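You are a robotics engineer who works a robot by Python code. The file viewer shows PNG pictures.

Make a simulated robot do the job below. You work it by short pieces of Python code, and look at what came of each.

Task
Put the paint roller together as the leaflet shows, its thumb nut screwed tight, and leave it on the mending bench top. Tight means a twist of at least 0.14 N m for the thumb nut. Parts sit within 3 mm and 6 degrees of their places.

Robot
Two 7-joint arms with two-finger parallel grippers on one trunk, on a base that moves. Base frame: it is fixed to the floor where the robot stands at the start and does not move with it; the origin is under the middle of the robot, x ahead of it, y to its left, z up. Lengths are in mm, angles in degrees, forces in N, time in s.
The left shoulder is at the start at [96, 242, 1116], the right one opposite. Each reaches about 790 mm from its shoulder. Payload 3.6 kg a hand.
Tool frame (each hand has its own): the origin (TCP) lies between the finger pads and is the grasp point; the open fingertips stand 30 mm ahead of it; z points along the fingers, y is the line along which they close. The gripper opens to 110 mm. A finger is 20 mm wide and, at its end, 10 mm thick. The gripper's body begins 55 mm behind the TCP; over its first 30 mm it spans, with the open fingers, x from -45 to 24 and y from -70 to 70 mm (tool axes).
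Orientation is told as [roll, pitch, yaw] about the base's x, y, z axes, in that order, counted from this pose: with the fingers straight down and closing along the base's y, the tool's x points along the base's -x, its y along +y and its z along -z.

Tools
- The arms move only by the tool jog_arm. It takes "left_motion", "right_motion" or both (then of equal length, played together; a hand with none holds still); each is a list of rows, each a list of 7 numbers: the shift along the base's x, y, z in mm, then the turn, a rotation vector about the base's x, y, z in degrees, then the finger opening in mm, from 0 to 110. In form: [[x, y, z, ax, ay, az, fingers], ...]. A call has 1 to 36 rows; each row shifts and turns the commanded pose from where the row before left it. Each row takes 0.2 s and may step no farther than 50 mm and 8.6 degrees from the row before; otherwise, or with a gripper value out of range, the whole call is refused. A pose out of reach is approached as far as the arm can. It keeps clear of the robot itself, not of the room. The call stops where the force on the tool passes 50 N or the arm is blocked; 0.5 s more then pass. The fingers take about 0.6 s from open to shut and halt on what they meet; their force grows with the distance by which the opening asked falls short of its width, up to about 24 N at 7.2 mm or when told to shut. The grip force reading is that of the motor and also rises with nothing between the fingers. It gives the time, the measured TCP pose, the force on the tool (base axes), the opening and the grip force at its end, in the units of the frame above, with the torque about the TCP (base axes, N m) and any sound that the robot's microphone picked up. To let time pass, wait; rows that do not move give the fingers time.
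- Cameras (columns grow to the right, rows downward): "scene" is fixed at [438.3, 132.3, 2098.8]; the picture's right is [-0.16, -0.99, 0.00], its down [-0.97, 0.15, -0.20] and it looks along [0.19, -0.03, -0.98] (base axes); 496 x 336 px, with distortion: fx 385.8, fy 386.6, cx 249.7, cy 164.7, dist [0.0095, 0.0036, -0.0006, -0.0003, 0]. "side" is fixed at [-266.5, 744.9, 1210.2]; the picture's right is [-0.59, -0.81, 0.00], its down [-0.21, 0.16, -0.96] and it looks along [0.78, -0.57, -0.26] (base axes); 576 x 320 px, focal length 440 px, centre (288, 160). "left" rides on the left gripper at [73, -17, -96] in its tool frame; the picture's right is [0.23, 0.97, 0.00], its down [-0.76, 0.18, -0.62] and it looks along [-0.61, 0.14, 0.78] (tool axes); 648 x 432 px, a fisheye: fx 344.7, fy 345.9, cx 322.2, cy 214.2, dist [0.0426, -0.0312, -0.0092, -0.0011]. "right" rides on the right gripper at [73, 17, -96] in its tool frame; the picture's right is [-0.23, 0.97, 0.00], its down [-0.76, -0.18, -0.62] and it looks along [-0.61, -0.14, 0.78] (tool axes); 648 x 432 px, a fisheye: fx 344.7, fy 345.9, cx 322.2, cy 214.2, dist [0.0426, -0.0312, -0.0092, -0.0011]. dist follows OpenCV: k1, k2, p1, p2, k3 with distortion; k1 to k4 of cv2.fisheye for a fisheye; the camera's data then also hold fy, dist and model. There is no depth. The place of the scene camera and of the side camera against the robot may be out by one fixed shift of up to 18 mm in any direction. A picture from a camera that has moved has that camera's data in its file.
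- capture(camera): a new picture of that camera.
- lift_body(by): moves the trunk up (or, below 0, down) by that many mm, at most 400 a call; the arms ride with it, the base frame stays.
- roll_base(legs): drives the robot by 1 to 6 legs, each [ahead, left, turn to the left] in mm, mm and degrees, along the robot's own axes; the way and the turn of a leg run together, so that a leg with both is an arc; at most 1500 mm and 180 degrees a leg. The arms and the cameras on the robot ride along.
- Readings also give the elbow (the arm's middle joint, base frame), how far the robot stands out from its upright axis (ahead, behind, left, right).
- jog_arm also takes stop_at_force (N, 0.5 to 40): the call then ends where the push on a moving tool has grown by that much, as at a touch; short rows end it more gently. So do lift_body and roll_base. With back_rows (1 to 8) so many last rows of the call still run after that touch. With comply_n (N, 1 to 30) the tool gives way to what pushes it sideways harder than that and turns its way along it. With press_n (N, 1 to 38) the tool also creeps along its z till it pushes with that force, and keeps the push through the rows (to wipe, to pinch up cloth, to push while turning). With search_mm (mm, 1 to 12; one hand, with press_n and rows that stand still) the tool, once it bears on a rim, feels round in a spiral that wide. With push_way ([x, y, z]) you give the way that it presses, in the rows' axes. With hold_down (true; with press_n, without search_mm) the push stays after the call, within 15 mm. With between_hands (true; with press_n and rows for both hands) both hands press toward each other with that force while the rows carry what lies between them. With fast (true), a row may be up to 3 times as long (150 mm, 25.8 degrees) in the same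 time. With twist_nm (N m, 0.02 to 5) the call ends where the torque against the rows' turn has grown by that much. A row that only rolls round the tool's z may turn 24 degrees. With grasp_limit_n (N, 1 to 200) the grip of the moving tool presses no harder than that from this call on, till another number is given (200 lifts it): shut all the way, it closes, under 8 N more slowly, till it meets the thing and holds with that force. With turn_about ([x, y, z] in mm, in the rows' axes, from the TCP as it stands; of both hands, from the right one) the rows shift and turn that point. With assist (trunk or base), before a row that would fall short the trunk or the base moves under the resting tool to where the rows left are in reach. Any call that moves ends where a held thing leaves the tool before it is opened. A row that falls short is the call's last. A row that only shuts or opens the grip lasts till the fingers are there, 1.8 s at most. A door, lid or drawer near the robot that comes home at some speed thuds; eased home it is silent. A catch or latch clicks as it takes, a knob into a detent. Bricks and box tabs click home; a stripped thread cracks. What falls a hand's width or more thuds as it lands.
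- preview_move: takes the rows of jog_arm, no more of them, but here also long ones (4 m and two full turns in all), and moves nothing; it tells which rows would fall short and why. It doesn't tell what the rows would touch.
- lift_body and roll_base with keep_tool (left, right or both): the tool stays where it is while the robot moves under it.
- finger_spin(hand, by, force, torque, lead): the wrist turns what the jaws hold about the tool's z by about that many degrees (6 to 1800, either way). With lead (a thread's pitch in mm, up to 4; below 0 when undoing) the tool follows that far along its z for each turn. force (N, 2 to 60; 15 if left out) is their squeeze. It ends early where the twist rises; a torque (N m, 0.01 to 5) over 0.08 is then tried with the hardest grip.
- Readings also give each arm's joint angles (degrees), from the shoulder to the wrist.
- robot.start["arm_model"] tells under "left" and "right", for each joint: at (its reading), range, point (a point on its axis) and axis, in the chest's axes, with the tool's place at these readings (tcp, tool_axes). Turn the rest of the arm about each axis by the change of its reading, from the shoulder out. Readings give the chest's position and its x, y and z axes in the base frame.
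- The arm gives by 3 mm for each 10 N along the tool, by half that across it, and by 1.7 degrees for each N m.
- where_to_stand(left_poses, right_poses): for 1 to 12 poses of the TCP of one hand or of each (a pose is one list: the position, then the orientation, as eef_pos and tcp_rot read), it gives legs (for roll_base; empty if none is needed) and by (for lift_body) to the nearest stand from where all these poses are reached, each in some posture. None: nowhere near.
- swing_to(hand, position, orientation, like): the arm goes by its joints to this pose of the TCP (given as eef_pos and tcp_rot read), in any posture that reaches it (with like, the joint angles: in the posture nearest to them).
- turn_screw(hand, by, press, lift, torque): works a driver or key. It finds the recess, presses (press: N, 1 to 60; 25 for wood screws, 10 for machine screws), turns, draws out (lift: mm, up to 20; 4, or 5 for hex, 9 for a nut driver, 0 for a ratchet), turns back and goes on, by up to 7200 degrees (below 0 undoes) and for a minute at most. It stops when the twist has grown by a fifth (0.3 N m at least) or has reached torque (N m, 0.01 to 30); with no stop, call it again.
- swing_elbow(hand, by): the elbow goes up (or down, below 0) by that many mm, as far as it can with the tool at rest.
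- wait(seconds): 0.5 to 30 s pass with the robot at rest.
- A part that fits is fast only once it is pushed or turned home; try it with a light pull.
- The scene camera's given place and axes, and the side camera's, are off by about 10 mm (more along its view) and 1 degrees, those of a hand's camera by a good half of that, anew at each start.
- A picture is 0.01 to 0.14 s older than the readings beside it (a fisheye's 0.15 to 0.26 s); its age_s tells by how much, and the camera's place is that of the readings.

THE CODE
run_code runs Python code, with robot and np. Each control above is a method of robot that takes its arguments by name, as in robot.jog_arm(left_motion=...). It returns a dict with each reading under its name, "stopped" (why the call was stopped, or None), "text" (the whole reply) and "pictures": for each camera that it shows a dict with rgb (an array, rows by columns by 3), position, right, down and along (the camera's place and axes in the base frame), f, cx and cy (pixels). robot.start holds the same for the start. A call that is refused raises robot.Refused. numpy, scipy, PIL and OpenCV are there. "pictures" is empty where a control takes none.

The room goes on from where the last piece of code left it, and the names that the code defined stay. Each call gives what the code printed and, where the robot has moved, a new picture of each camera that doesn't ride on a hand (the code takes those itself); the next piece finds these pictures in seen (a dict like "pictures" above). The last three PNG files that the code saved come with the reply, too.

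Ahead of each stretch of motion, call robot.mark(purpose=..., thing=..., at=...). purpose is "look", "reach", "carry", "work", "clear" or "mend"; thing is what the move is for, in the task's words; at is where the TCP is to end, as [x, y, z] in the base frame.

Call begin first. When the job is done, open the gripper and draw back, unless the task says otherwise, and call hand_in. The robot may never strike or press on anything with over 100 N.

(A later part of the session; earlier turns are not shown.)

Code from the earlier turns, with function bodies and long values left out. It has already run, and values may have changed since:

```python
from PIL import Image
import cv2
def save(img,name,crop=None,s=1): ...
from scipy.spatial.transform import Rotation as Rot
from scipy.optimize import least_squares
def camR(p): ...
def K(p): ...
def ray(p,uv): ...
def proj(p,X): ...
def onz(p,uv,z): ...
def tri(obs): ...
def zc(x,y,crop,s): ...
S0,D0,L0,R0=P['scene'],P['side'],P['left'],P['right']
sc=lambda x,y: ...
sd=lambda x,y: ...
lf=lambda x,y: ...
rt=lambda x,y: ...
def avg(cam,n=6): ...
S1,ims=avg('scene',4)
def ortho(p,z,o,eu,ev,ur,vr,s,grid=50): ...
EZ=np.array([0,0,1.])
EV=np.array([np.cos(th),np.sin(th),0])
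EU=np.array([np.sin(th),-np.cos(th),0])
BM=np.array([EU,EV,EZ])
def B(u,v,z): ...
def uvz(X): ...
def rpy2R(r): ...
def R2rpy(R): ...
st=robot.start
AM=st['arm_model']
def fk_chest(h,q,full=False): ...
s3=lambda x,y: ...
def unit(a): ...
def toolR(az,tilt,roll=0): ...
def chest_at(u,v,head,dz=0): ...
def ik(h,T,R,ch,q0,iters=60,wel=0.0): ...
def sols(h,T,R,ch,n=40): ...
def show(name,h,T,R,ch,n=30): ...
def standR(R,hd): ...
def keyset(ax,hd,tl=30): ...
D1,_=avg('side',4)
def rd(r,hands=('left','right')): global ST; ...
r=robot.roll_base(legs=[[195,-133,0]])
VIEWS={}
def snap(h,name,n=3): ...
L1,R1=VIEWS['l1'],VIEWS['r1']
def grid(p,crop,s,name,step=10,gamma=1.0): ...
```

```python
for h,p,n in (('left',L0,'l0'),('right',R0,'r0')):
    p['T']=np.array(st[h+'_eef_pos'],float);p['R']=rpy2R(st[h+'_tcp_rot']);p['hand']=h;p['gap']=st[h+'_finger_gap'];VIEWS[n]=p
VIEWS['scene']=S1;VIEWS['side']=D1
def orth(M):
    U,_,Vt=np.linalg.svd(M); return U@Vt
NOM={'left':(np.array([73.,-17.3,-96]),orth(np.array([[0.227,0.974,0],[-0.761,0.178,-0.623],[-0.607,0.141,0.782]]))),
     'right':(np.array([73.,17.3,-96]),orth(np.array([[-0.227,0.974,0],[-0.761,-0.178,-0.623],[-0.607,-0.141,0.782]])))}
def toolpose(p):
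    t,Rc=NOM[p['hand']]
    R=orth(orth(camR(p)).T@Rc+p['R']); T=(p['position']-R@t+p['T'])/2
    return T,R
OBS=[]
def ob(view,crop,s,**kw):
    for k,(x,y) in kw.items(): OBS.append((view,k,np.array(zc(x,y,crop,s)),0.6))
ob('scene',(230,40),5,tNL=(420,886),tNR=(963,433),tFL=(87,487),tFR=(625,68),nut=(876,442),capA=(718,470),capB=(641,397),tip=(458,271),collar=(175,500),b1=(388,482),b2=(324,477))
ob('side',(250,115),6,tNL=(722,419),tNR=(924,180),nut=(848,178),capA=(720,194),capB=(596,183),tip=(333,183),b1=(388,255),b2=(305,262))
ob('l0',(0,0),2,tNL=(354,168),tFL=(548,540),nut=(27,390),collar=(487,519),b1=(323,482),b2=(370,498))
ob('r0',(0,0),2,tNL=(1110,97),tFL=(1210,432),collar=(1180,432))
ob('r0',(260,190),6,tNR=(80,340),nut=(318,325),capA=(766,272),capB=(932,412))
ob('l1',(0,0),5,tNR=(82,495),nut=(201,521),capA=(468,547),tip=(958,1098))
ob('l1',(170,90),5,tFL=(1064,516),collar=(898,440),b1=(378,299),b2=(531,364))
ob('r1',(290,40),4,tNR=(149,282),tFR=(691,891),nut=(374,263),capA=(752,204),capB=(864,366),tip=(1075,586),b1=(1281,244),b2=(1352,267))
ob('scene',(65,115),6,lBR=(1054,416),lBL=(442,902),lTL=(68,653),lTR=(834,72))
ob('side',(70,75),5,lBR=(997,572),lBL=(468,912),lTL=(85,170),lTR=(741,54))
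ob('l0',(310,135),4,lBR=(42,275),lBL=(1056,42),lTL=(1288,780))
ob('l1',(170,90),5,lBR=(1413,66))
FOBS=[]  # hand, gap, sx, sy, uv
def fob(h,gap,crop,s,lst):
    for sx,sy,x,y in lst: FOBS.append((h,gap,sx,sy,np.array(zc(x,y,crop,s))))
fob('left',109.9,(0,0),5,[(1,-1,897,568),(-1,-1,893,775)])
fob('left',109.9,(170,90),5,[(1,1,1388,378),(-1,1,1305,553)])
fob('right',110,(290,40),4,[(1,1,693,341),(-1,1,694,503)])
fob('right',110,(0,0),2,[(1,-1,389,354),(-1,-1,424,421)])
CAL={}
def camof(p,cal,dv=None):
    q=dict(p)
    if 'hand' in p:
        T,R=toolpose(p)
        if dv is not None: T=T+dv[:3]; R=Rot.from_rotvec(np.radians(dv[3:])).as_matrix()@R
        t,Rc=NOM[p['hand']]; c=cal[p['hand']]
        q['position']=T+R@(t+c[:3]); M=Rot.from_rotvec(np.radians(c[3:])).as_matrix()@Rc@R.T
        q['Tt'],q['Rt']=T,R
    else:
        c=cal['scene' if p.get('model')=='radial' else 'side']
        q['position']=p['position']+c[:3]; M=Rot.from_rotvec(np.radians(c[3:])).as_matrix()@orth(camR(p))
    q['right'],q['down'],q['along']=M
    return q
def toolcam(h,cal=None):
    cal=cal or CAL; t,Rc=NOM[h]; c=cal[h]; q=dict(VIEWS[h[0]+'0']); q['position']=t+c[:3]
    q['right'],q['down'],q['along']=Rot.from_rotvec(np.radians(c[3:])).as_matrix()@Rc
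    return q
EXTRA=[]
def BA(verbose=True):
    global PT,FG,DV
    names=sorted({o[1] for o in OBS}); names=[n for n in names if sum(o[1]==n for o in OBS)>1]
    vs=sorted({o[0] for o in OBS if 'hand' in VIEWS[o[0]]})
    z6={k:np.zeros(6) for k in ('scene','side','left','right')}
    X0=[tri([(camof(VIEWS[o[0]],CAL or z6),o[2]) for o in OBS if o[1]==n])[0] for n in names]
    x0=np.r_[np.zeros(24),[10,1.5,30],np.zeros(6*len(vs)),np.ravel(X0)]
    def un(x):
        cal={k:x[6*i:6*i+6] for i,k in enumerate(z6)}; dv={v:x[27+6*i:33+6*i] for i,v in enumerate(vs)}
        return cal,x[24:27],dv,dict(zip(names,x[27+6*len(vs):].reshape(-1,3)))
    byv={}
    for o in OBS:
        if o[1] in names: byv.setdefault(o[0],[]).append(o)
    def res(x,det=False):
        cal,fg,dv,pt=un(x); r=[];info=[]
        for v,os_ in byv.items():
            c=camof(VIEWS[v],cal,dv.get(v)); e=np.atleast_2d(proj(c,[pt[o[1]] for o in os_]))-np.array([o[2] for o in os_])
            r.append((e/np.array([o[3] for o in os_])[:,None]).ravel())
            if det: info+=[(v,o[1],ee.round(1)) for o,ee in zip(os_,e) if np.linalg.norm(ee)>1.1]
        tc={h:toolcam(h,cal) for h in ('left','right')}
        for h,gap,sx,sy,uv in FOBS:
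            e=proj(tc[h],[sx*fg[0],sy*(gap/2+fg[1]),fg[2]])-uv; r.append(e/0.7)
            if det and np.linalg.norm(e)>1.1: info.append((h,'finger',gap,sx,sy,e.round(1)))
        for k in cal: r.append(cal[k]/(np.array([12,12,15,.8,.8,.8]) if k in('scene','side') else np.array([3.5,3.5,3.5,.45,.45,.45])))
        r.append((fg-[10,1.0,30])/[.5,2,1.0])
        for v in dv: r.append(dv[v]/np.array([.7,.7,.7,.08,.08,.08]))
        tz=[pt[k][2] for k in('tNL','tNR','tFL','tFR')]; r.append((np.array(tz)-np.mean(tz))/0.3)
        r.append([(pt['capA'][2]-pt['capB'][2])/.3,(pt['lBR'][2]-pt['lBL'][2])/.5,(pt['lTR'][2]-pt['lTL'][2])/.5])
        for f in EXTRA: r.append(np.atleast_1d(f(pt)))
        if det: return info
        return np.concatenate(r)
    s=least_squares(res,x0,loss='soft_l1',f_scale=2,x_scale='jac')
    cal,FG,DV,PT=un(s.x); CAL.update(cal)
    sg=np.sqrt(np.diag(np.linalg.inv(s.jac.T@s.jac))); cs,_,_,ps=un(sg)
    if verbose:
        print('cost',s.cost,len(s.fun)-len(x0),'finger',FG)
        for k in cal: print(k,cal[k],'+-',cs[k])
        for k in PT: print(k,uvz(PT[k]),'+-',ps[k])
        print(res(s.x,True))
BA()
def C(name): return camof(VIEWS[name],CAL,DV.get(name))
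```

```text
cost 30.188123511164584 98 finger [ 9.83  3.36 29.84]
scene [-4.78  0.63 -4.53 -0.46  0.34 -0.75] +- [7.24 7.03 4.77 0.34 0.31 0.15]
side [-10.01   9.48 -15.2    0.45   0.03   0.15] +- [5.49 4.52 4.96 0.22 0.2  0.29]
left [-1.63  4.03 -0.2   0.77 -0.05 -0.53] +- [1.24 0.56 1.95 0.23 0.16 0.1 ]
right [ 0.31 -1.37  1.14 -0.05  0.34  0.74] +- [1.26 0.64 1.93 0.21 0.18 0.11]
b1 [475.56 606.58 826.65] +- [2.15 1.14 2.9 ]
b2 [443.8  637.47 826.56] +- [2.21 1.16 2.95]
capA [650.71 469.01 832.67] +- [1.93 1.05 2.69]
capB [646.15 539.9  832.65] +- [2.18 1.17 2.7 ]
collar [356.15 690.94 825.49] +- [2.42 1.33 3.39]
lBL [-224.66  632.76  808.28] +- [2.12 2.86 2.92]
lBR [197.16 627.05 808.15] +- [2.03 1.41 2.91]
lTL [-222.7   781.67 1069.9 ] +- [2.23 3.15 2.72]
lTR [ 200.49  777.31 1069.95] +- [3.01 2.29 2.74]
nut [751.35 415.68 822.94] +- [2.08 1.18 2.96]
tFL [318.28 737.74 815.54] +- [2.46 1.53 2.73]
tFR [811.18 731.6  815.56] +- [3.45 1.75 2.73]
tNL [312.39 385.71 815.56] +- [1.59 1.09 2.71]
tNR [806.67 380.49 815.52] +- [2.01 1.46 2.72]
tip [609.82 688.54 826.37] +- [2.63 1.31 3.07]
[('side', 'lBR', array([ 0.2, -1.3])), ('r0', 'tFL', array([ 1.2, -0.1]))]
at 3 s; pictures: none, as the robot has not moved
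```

```python
def circ(c,r,ax=EZ,n=48):
    ax=unit(ax);a=unit(np.cross(ax,[0.3,0.5,0.8]));b=np.cross(ax,a);t=np.linspace(0,2*np.pi,n+1)[:,None]
    return np.asarray(c)+r*(np.cos(t)*a+np.sin(t)*b)
def overlay(cam,crop,s,curves,name=None,gamma=0.7,dots=True):
    a=grid(cam,crop,s,'tmp.png',20,gamma); import os; os.remove('tmp.png')
    cols=[(255,0,0),(0,255,0),(0,200,255),(255,0,255),(255,255,0)]
    for i,cv_ in enumerate(curves):
        uv=np.atleast_2d(proj(cam,cv_)); q=(uv-np.array(crop[:2])+0.5)*s-0.5
        for x,y in q:
            if abs(x)<5000 and abs(y)<5000: cv2.circle(a,(int(round(x)),int(round(y))),1 if len(q)>1 else 3,cols[i%5],-1)
    if name: Image.fromarray(a).save(name)
    return a
def line(a,b,n=30): return np.linspace(a,b,n)
def capcurves(top,ax=EZ,H=23,rf=22,tf=3,rp=18.5,hp=14,rt=14,rh=4.5):
    b=top-ax*H
    return [circ(b,rf,ax),circ(b+ax*tf,rf,ax),circ(b+ax*hp,rp,ax),circ(top,rt,ax),circ(top,rh,ax,16)]
cv=capcurves(PT['capA'])+capcurves(PT['capB'])+[circ(PT['nut'],13),circ(PT['nut']-EZ*13,13)]
a=overlay(C('r1'),(360,60,520,150),8,cv,'a.png',0.55)
a=overlay(C('r0'),(295,205,435,275),9,cv,'b.png',0.55)
a=overlay(C('side'),(335,135,400,165),16,cv,'c.png',0.55)
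```

```text
at 3 s; pictures: a.png, b.png, c.png
```

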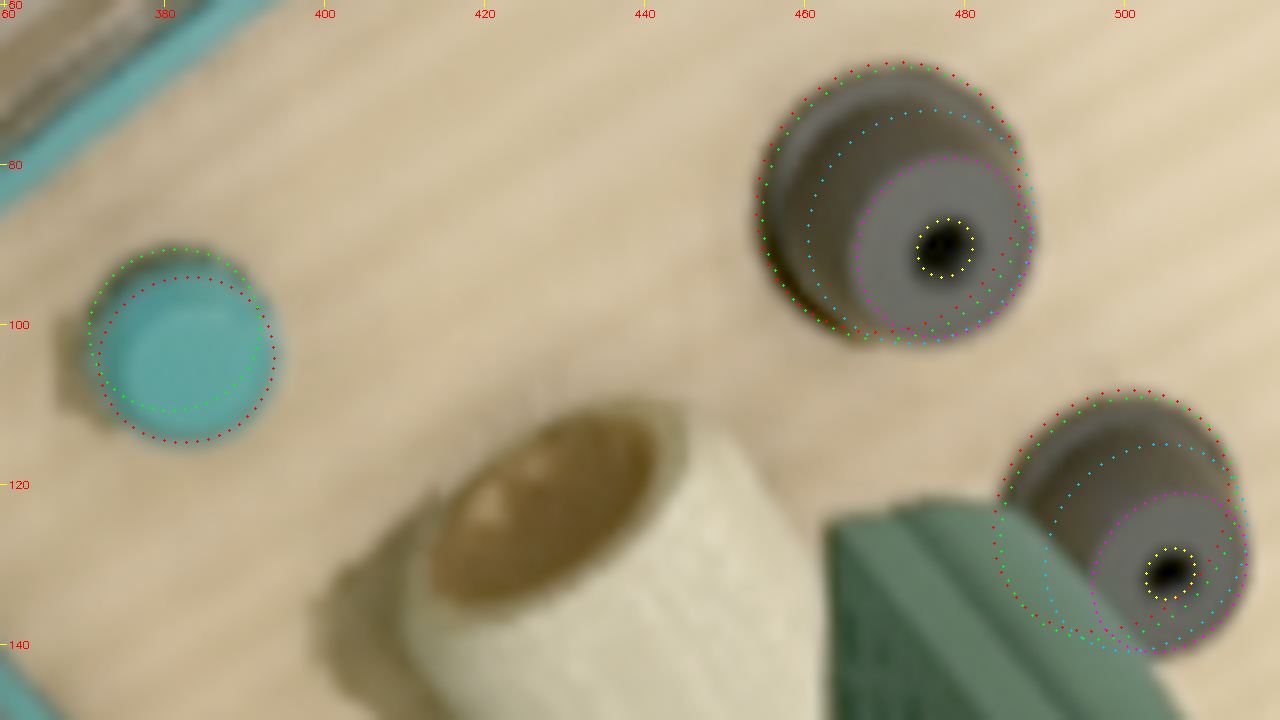

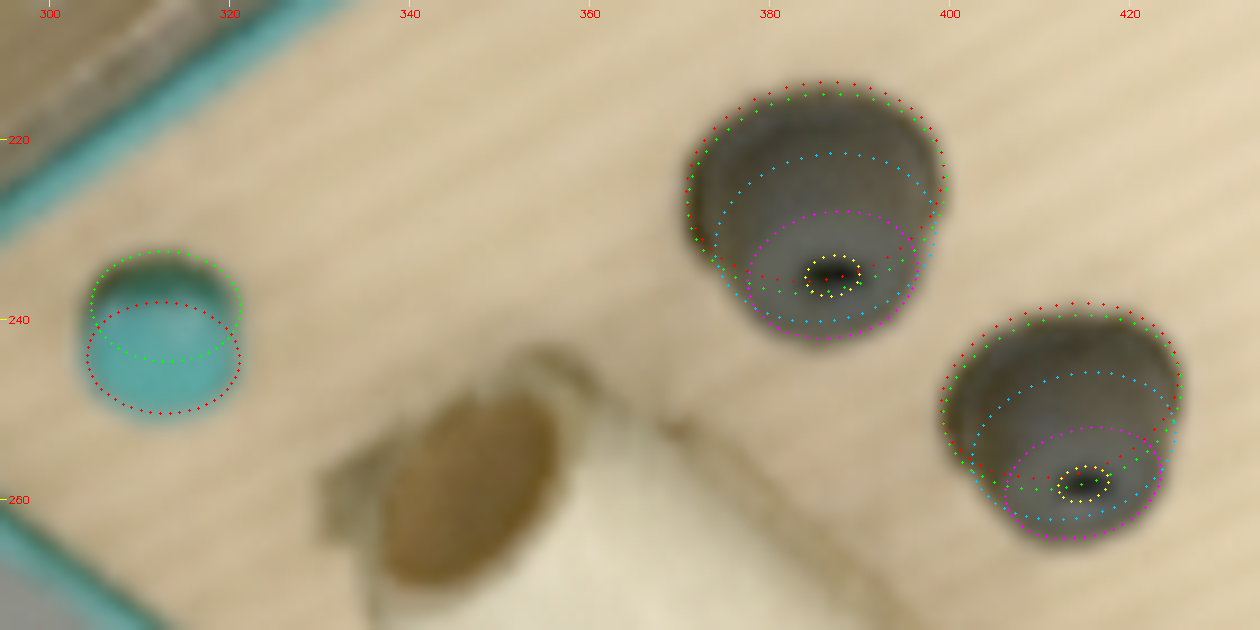

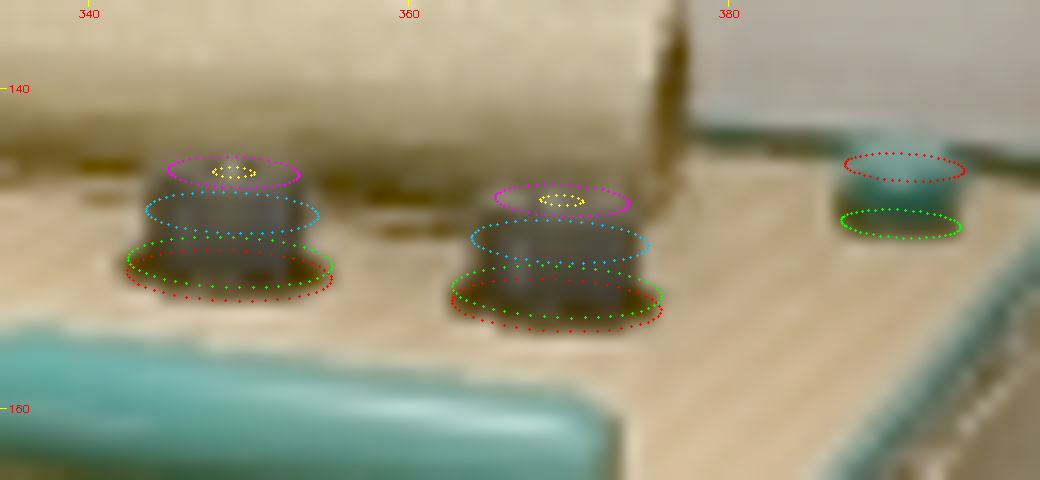

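```python
from scipy.interpolate import PchipInterpolator, CubicSpline
from scipy.spatial.transform import RotationSpline, Slerp
Z0=809.7
CMD={}
for h in ('left','right'):
    T,R=toolpose(VIEWS[h[0]+'1']); CMD[h]=[T,R,110.]
def rv(Ra,Rb): return np.degrees(Rot.from_matrix(Rb@Ra.T).as_rotvec())
def plan(h,wps,n=None,vmax=42,wmax=7.8,start=None):
    """smooth path through waypoints (T,R,gap); returns list of poses"""
    W=[list(start or CMD[h])]
    for w in wps:
        w=list(w)+[None]*(3-len(w)); W.append([np.array(w[0],float) if w[0] is not None else W[-1][0], w[1] if w[1] is not None else W[-1][1], w[2] if w[2] is not None else W[-1][2]])
    d=[max(np.linalg.norm(b[0]-a[0])/vmax,np.linalg.norm(rv(a[1],b[1]))/wmax,0.05) for a,b in zip(W,W[1:])]
    s=np.r_[0,np.cumsum(d)]
    lin=len(W)==2
    fp=PchipInterpolator(s,np.array([uvz(w[0]) for w in W])); fg=PchipInterpolator(s,[w[2] for w in W])
    fr=Slerp(s,Rot.from_matrix([w[1] for w in W]))
    def mk(n):
        k=np.arange(n)+0.5; ramp=min(2.5,n/2); v=np.minimum(1,np.minimum(k,n-k)/ramp); t=np.cumsum(v)/v.sum()*s[-1]; t=np.clip(t,0,s[-1])
        return [[fp(x)@BM,fr(x).as_matrix(),float(fg(x))] for x in t]
    if n: return mk(n)
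    n=max(2,int(s[-1]))
    while True:
        ps=mk(n); al=[W[0]]+ps
        if all(np.linalg.norm(b[0]-a[0])<=vmax*1.12 and np.linalg.norm(rv(a[1],b[1]))<=min(8.5,wmax*1.08) for a,b in zip(al,al[1:])): return ps
        n+=1
def rows(h,ps,start=None):
    al=[start or CMD[h]]+ps
    return [[*map(float,np.round(b[0]-a[0],3)),*map(float,np.round(rv(a[1],b[1]),4)),float(np.clip(round(b[2],1),0,110))] for a,b in zip(al,al[1:])]
def both(lw,rw,**k):
    n=max(len(plan('left',lw,**k)),len(plan('right',rw,**k)))
    return plan('left',lw,n=n,**k),plan('right',rw,n=n,**k)
def meas(h): return np.array(ST[h+'_eef_pos'],float),rpy2R(ST[h+'_tcp_rot'])
def go(left=None,right=None,**kw):
    a={}
    if left: a['left_motion']=rows('left',left)
    if right: a['right_motion']=rows('right',right)
    r=robot.jog_arm(**a,**kw); hs=[h for h,p in (('left',left),('right',right)) if p]
    rd(r,hs)
    extra=[l for l in r['text'].split('\n') if not any(l.startswith(x) for x in ('time','left_','right_','trunk','robot x','stands','chest'))]
    if extra: print('  TEXT',extra)
    for h,p in (('left',left),('right',right)):
        if p:
            T,R=meas(h); print('  ',h,'rows',len(p),'err',uvz(T-p[-1][0]),uvz(rv(p[-1][1],R)))
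            CMD[h]=[p[-1][0].copy(),p[-1][1].copy(),p[-1][2]]
            if r['stopped'] or any(k in kw for k in ('press_n','comply_n','search_mm')): CMD[h][0],CMD[h][1]=T,R
    return r
def pv(left=None,right=None):
    a={}
    if left: a['left_motion']=rows('left',left)
    if right: a['right_motion']=rows('right',right)
    r=robot.preview_move(**a); print(r['text'])
def chest(): return (np.array(ST['chest position']),orth(np.array(ST['chest axes']).T))
def sim(h,ps,q=None,every=4,verbose=True):
    ch=chest(); q=np.array(ST[h+'_joint angles'] if q is None else q,float); rg=np.array(AM[h]['range']); worst=0;mm=99;tot=0
    for i,p in enumerate(ps):
        q0=q.copy()
        t,r,pp,a=fk_chest(h,q,True); J=np.r_[np.cross(a,t-pp).T/200,a.T]; nv=np.linalg.svd(J)[2][-1]
        g=np.exp(-(q-rg[:,0])/12)-np.exp(-(rg[:,1]-q)/12); q=q+nv*np.clip(nv@g*20,-4,4)
        q,e,el=ik(h,p[0],p[1],ch,np.clip(q,rg[:,0],rg[:,1]))
        m=np.min(np.minimum(q-rg[:,0],rg[:,1]-q)); worst=max(worst,e); mm=min(mm,m); tot+=np.abs(q-q0).max()
        if verbose and (i%every==every-1 or i==len(ps)-1): print('   ',i,q.round().astype(int),el.round().astype(int),'err',round(e,3),'dq',round(np.abs(q-q0).max()))
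    return q,worst,mm,tot
HP=B(461,530,1000)
for azr,rollr,rolll in [(70,0,-90),(70,0,90),(70,-45,-45),(70,-45,135),(70,-90,0),(70,45,45),(70,90,0)]:
    RR=toolR(azr,90,rollr);RL=toolR(azr-180,90,rolll)
    g=[B(646,540,846),toolR(-15,0),30]
    pr=plan('right',[[B(646,540,920),g[1]],g]); q,e1,m1,t1=sim('right',pr,verbose=False)
    pr=plan('right',[[B(640,540,900),g[1]],[HP-RR[:,2]*36,RR]],start=g); q,e2,m2,t2=sim('right',pr,q,verbose=False)
    pl=plan('left',[[HP-RL[:,2]*70,RL],[HP-RL[:,2]*22,RL]]); ql,e3,m3,t3=sim('left',pl,verbose=False)
    pl2=plan('left',[[B(570,450,900),toolR(-50,0)],[B(570,450,855)]],start=pl[-1]); ql2,e4,m4,t4=sim('left',pl2,ql,verbose=False)
    print(azr,rollr,rolll,'camR',uvz(RR[:,0]),'camL',uvz(RL[:,0]));print('   R',len(pr),q.round(),round(e2,3),round(m2),round(t2));print('   L',len(pl),ql.round(),round(e3,3),round(t3),'| place',len(pl2),ql2.round(),round(e4,3),round(m4),round(t4))
```

```text
70 0 -90 camR [ 0. -0. -1.] camL [-0.34 -0.94 -0.  ]
   R 18 [ 52.  28. -35.  95. 147. -77. -44.] 0.001 17 122
   L 15 [ 59.  43. -58. 114. 132. -27.  35.] 0.001 113 | place 15 [ 104.  -16. -108.   64.  126.  -89.   84.] 0.001 7 101
70 0 90 camR [ 0. -0. -1.] camL [ 0.34  0.94 -0.  ]
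   R 18 [ 52.  28. -35.  95. 147. -77. -44.] 0.001 17 122
   L 25 [  33.   11.  -15.  114.  108.  -76. -114.] 0.149 289 | place 23 [  69.  -20.  -58.   64.   93. -139.   99.] 0.001 1 243
70 -45 -45 camR [ 0.24  0.66 -0.71] camL [-0.24 -0.66 -0.71]
   R 21 [ 52.  28. -36.  95. 147. -77. -90.] 0.001 17 172
   L 15 [ 55.  41. -53. 114. 127. -31.  -5.] 0.001 150 | place 15 [ 102.  -15. -105.   64.  124.  -91.   85.] 0.001 8 137
70 -45 135 camR [ 0.24  0.66 -0.71] camL [0.24 0.66 0.71]
   R 21 [ 52.  28. -36.  95. 147. -77. -90.] 0.001 17 172
   L 22 [ 63.  45. -63. 114. 139. -24. 163.] 0.075 160 | place 24 [  86.  -15.  -81.   64.  108. -115.   94.] 0.001 8 134
70 -90 0 camR [ 0.34  0.94 -0.  ] camL [-0.  0. -1.]
   R 25 [  55.   31.  -41.   95.  150.  -73. -138.] 0.001 14 241
   L 18 [ 55.  41. -53. 114. 127. -31. -49.] 0.001 200 | place 16 [  96.  -14.  -96.   64.  117. -100.   89.] 0.001 9 177
70 45 45 camR [-0.24 -0.66 -0.71] camL [ 0.24  0.66 -0.71]
   R 16 [ 54.  30. -39.  95. 149. -75.  -2.] 0.001 15 79
   L 21 [ 101.   46. -111.  114.   44.   26.  -24.] 0.001 206 | place 19 [  85.  -15.  -80.   64.  107. -116.   95.] 0.001 8 189
70 90 0 camR [-0.34 -0.94 -0.  ] camL [-0.  0. -1.]
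   R 15 [ 56.  32. -43.  95. 152. -72.  40.] 0.001 12 62
   L 18 [ 55.  41. -53. 114. 127. -31. -49.] 0.001 200 | place 16 [  96.  -14.  -96.   64.  117. -100.   89.] 0.001 9 177
at 3 s; pictures: none, as the robot has not moved
```

```python
RB=toolR(-15,0)
pB=PT['capB'].copy()
pr=plan('right',[[pB*[1,1,0]+EZ*915,RB,58]])
pv(right=pr)
robot.mark(purpose='reach',thing='end cap',at=list(pB*[1,1,0]+EZ*846))
r=go(right=pr)
p=snap('right','r2')
_=overlay(C('r2'),(0,0,648,330),2,capcurves(PT['capA'])+capcurves(PT['capB'])+[PT[k] for k in('tip','b1','b2','tFR','nut')],'a.png',0.7)
```

```text
every row is in reach
t 6.7 stopped None
  right uvz [643.11 539.02 913.4 ] rot [0.1, -0.1, 14.7] F [ 0.72  0.05 -0.6 ] M [-0.03 -0.01  0.04] gap 57.6 grip 0.1
     q [98.4, 28.0, -85.8, 79.2, 122.5, -111.6, 72.6] elbow [ 720.  261. 1099.]
  TEXT ["right joints allow a turn about the tool's z of: [130.0, -270.0]"]
   right rows 10 err [-3.04 -0.88 -1.6 ] [ 0.12  0.07 -0.15]
at 7 s; pictures: scene, side, a.png
```

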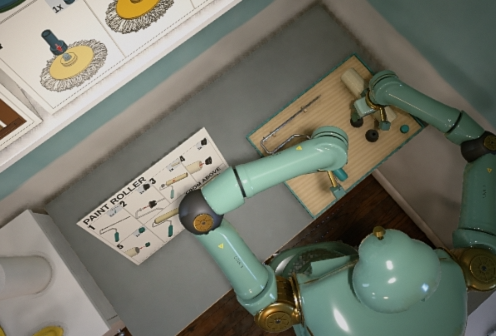

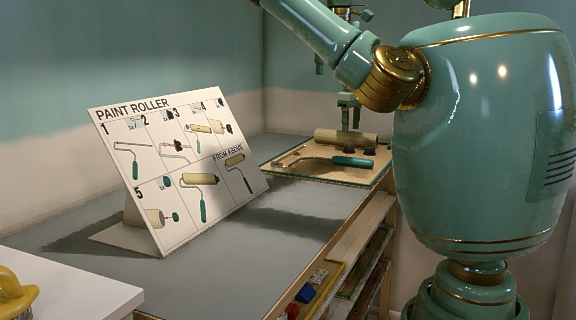

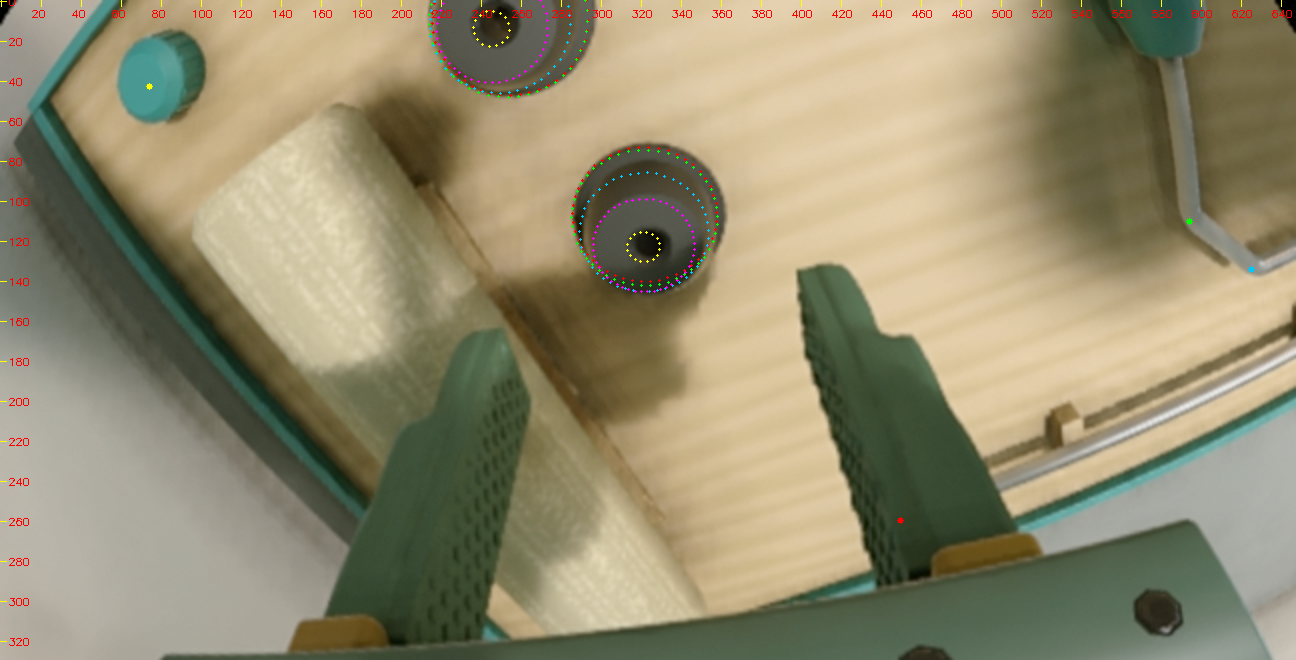

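```python
def fkpose(h):
    ch=chest();T,R=fk_chest(h,ST[h+'_joint angles']); return ch[1]@T+ch[0],ch[1]@R
def cmp(h,name):
    p=VIEWS[name];t,Rc=NOM[h];T,R=toolpose(p)
    print('reading',uvz(p['T']),'cam',uvz(p['position']-R@t),'fk',uvz(fkpose(h)[0]),'cmd',uvz(CMD[h][0]),'BA',uvz(C(name)['Tt']))
cmp('right','r2')
_=grid(VIEWS['r2'],(200,0,440,210),5,'a.png',20,0.6)
_=grid(VIEWS['r2'],(0,0,200,130),6,'b.png',20,0.8)
_=grid(VIEWS['r2'],(490,0,648,260),4,'c.png',20,0.8)
```

```text
reading [643.11 539.02 913.4 ] cam [642.31 540.75 915.39] fk [642.59 539.   914.87] cmd [646.15 539.9  915.  ] BA [642.71 539.89 914.4 ]
at 7 s; pictures: a.png, b.png, c.png
```

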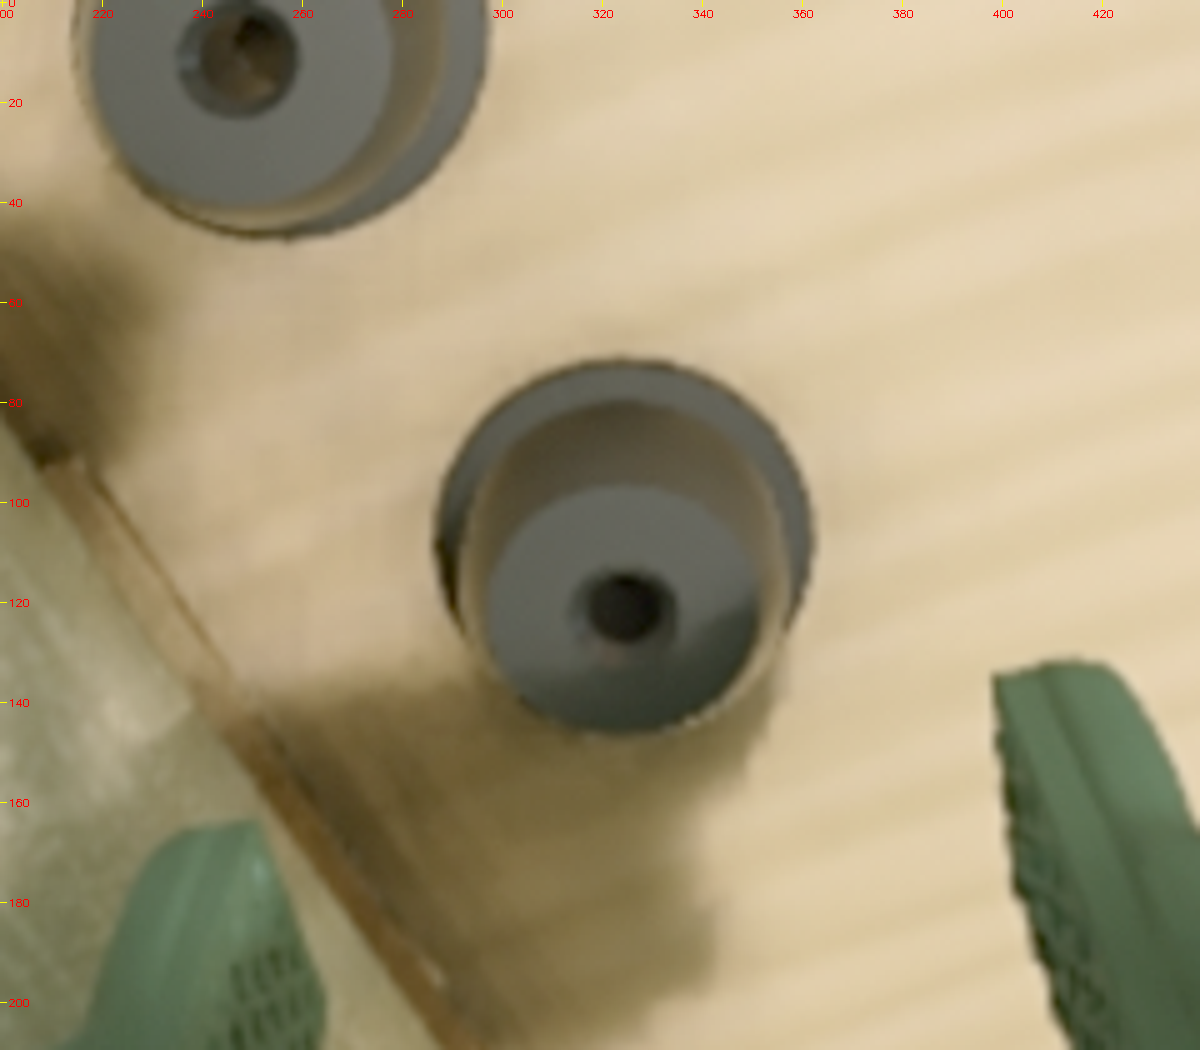

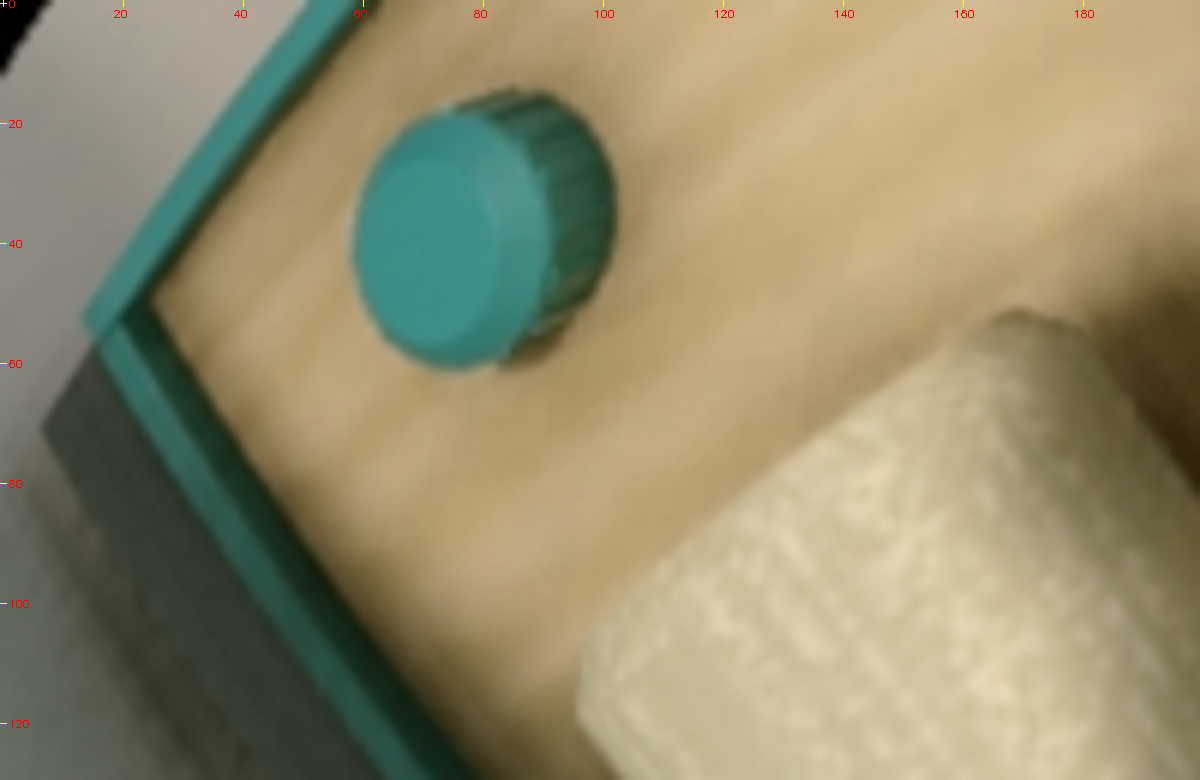

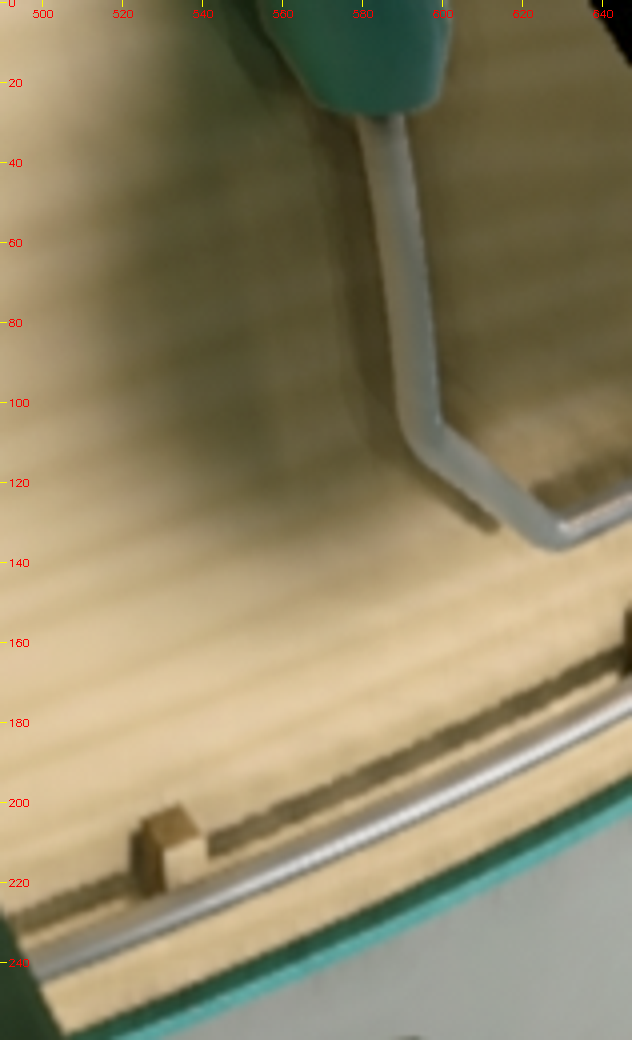

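```python
ob('r2',(200,0),5,capA=(238,62),capB=(624,612))
ob('r2',(0,0),6,tNR=(108,322),nut=(424,251))
ob('r2',(490,0),4,b1=(422,441),b2=(558,533))
fob('right',57.6,(200,0),5,[(1,1,992,675),(1,-1,256,820),(-1,-1,327,1000)])
BA()
def fuse(h,name=None):
    T,R=meas(h);Tf,Rf=fkpose(h)
    if name:
        c=C(name); T=(2*c['Tt']+Tf)/3; R=c['Rt']
    else: T=(T+Tf)/2
    CMD[h][0],CMD[h][1]=T,R
    return T,R
def sleevecurves(a,b,r=30,ri=19):
    ax=unit(b-a); return [circ(a,r,ax),circ(a,ri,ax),circ(b,r,ax),circ((a+b)/2,r,ax),circ((3*a+b)/4,r,ax)]
sa=tri([(C('r0'),zc(522,416,(260,190),6)),(C('r1'),zc(552,333,(290,40),4))]);print(uvz(sa[0]),sa[1])
sa=sa[0];sb=sa+EV*228
cv=sleevecurves(sa,sb)
_=overlay(C('r2'),(60,0,440,330),3,cv+capcurves(PT['capA'],rt=15,hp=17,rh=6)+capcurves(PT['capB'],rt=15,hp=17,rh=6),'a.png')
_=overlay(C('r1'),(390,90,540,270),6,cv,'b.png')
_=overlay(C('scene'),(330,55,420,140),11,cv,'c.png')
```

```text
cost 40.649642734747125 116 finger [ 9.5   1.37 29.27]
scene [ -3.     0.96 -11.06  -0.49   0.3   -0.72] +- [7.08 7.   4.3  0.33 0.31 0.14]
side [ -5.19   6.68 -19.6    0.4    0.03   0.19] +- [5.03 4.17 4.73 0.21 0.19 0.28]
left [-3.86  4.85  3.39  0.79  0.08 -0.47] +- [0.66 0.42 1.34 0.17 0.13 0.1 ]
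right [-2.03 -2.53  4.58 -0.06  0.12  0.71] +- [0.7  0.4  1.4  0.15 0.13 0.1 ]
b1 [476.42 607.94 824.49] +- [1.12 0.88 1.82]
b2 [443.55 637.52 826.52] +- [1.17 0.94 1.86]
capA [650.78 471.02 830.47] +- [1.   0.66 1.85]
capB [645.86 541.82 830.46] +- [1.14 0.69 1.86]
collar [356.95 691.34 824.48] +- [1.78 1.11 2.55]
lBL [-221.5   633.67  805.91] +- [1.68 2.43 2.23]
lBR [198.78 628.35 805.8 ] +- [1.39 1.17 2.22]
lTL [-220.02  781.94 1066.47] +- [1.87 2.73 2.12]
lTR [ 201.8   777.92 1066.56] +- [2.63 2.09 2.15]
nut [751.29 416.91 822.95] +- [1.09 0.88 1.9 ]
tFL [319.4  738.47 813.77] +- [1.67 1.22 1.82]
tFR [810.43 732.78 813.78] +- [2.34 1.47 1.82]
tNL [313.47 387.44 813.75] +- [1.03 0.95 1.8 ]
tNR [806.17 382.47 813.72] +- [1.14 1.14 1.8 ]
tip [609.69 689.31 825.1 ] +- [1.74 1.07 2.19]
[('side', 'lBR', array([ 0.1, -1.1])), ('r0', 'nut', array([-0.3,  1.4]))]
[722.37 462.92 837.67] [0.1, 0.1]
at 7 s; pictures: a.png, b.png, c.png
```

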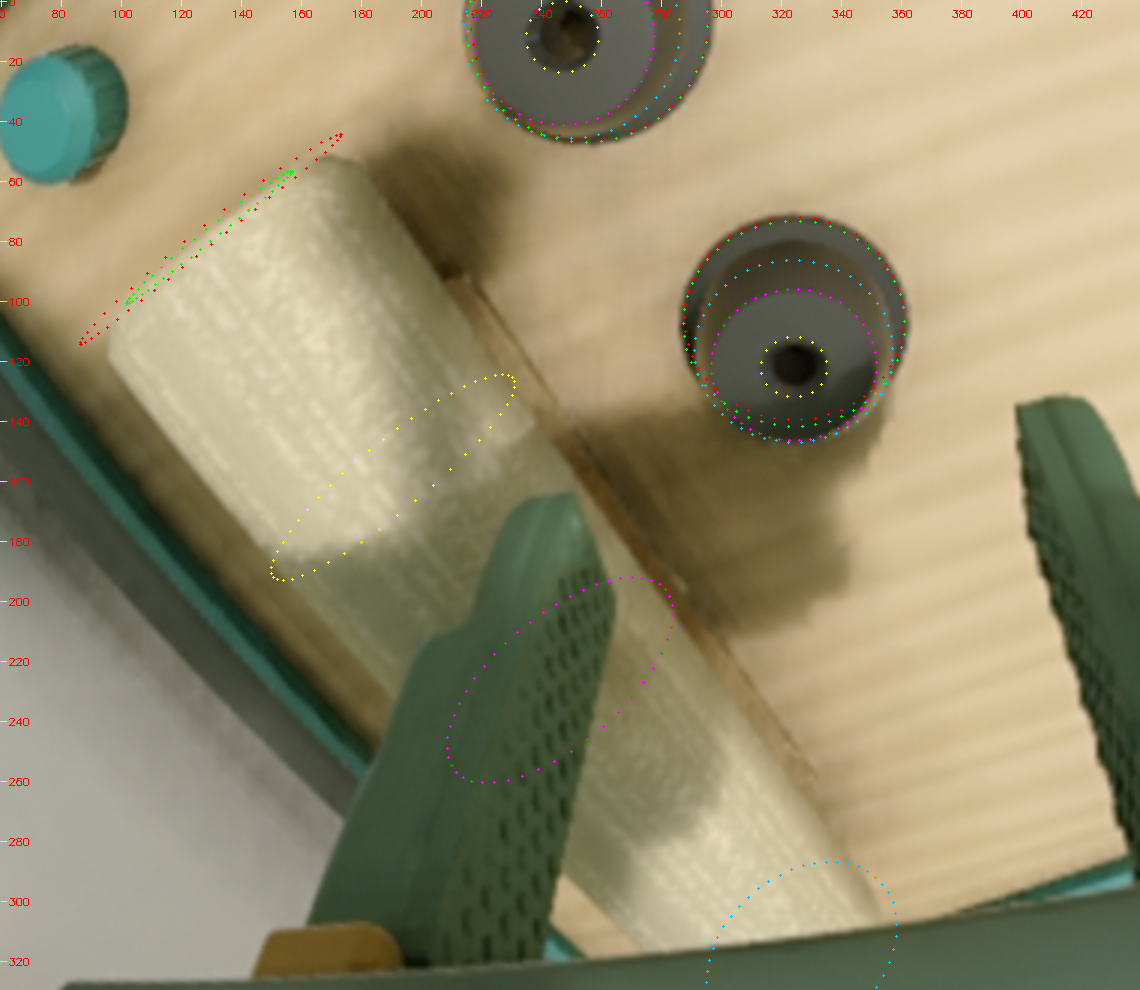

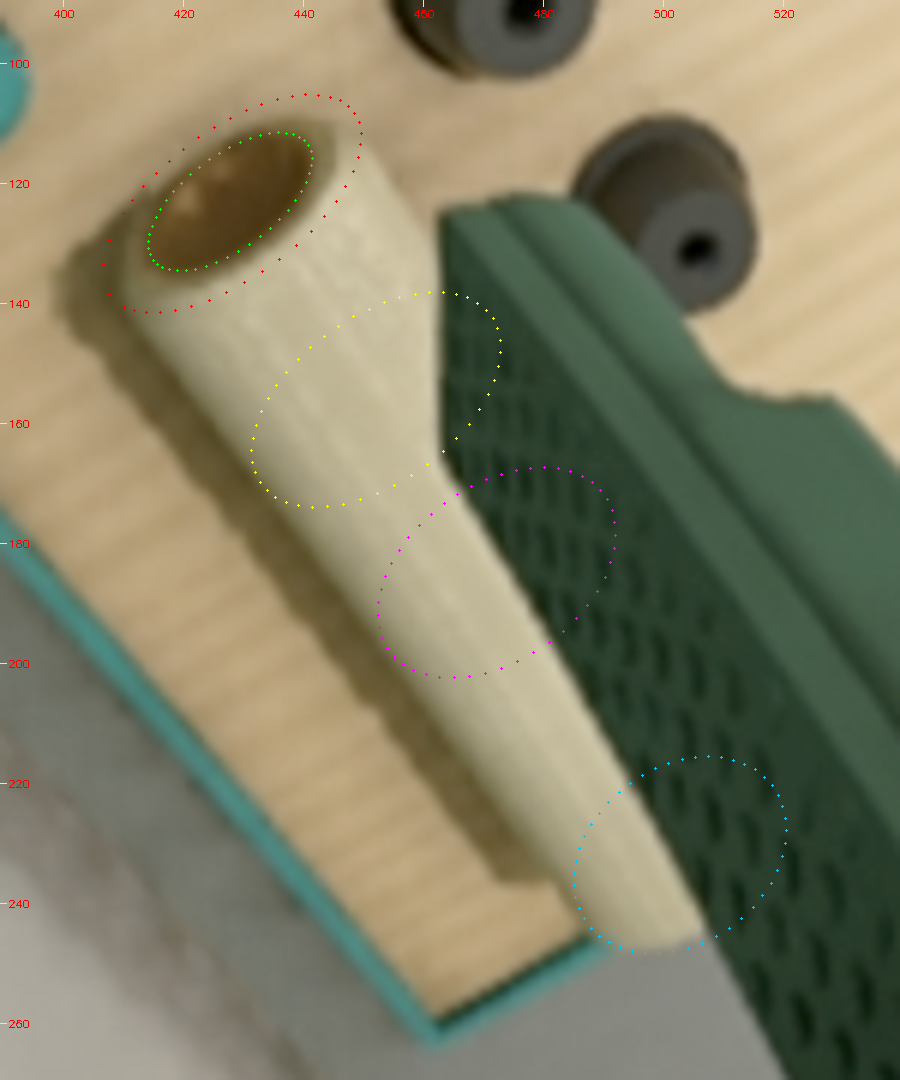

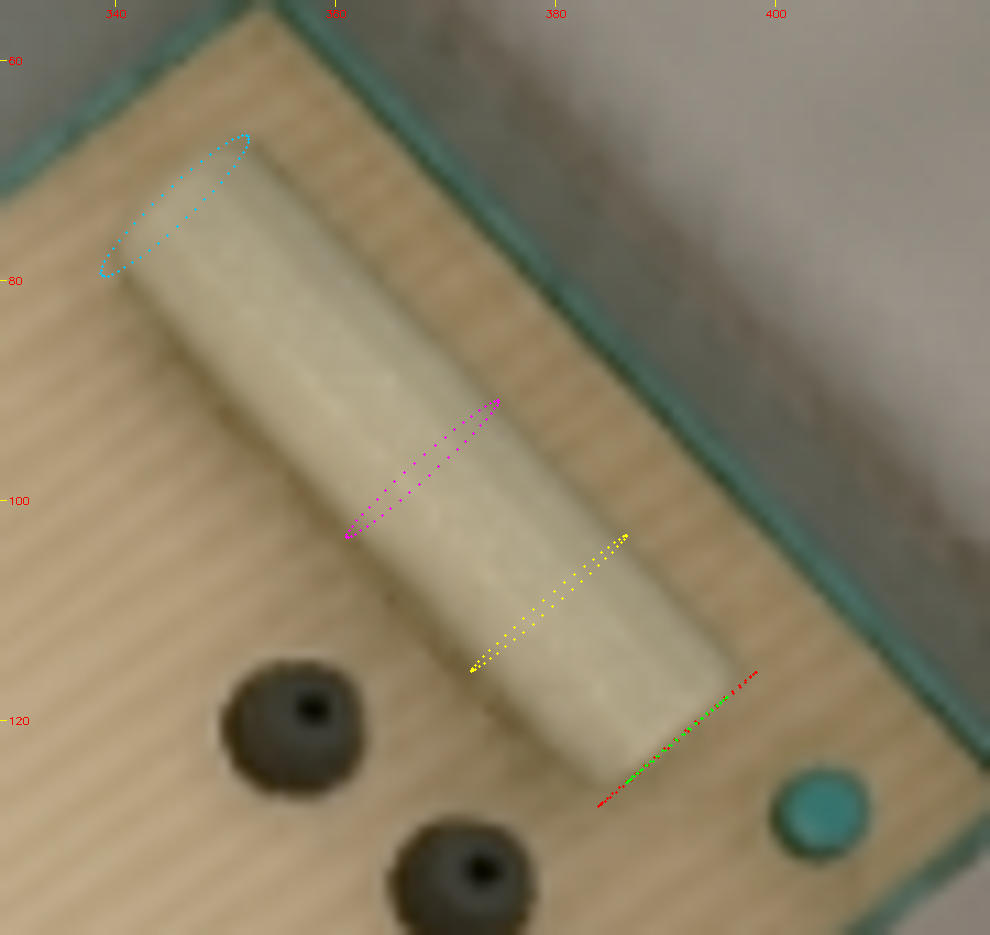

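```python
Z0=808.0
fuse('right','r2')
pB=PT['capB'].copy()
r=go(right=plan('right',[[pB*[1,1,0]+EZ*844.5,RB,54]],vmax=25))
p=snap('right','r3'); cmp('right','r3')
_=overlay(C('r3'),(160,40,500,300),4,capcurves(PT['capA'],rt=15,hp=17,rh=6)+capcurves(PT['capB'],rt=15,hp=17,rh=6),'a.png',0.6)
c=C('r3');print('cap top in tool',c['Rt'].T@(pB-c['Tt']))
```

```text
t 8.3 stopped None
  right uvz [646.49 543.3  845.4 ] rot [-0.2, 0.3, 14.7] F [-0.15  0.55 -0.7 ] M [0.01 0.03 0.  ] gap 54.0 grip 0.0
     q [90.6, 26.3, -85.9, 75.2, 112.9, -104.6, 67.0] elbow [ 712.  262. 1058.]
  TEXT ["right joints allow a turn about the tool's z of: [110.0, -250.0]"]
   right rows 4 err [0.63 1.48 0.9 ] [-0.34 -0.12 -0.15]
reading [646.49 543.3  845.4 ] cam [646.42 543.5  844.61] fk [645.65 542.38 844.82] cmd [645.86 541.82 844.5 ] BA [646.45 543.4  845.  ]
cap top in tool [ 1.61  0.21 14.55]
at 8 s; pictures: scene, side, a.png
```

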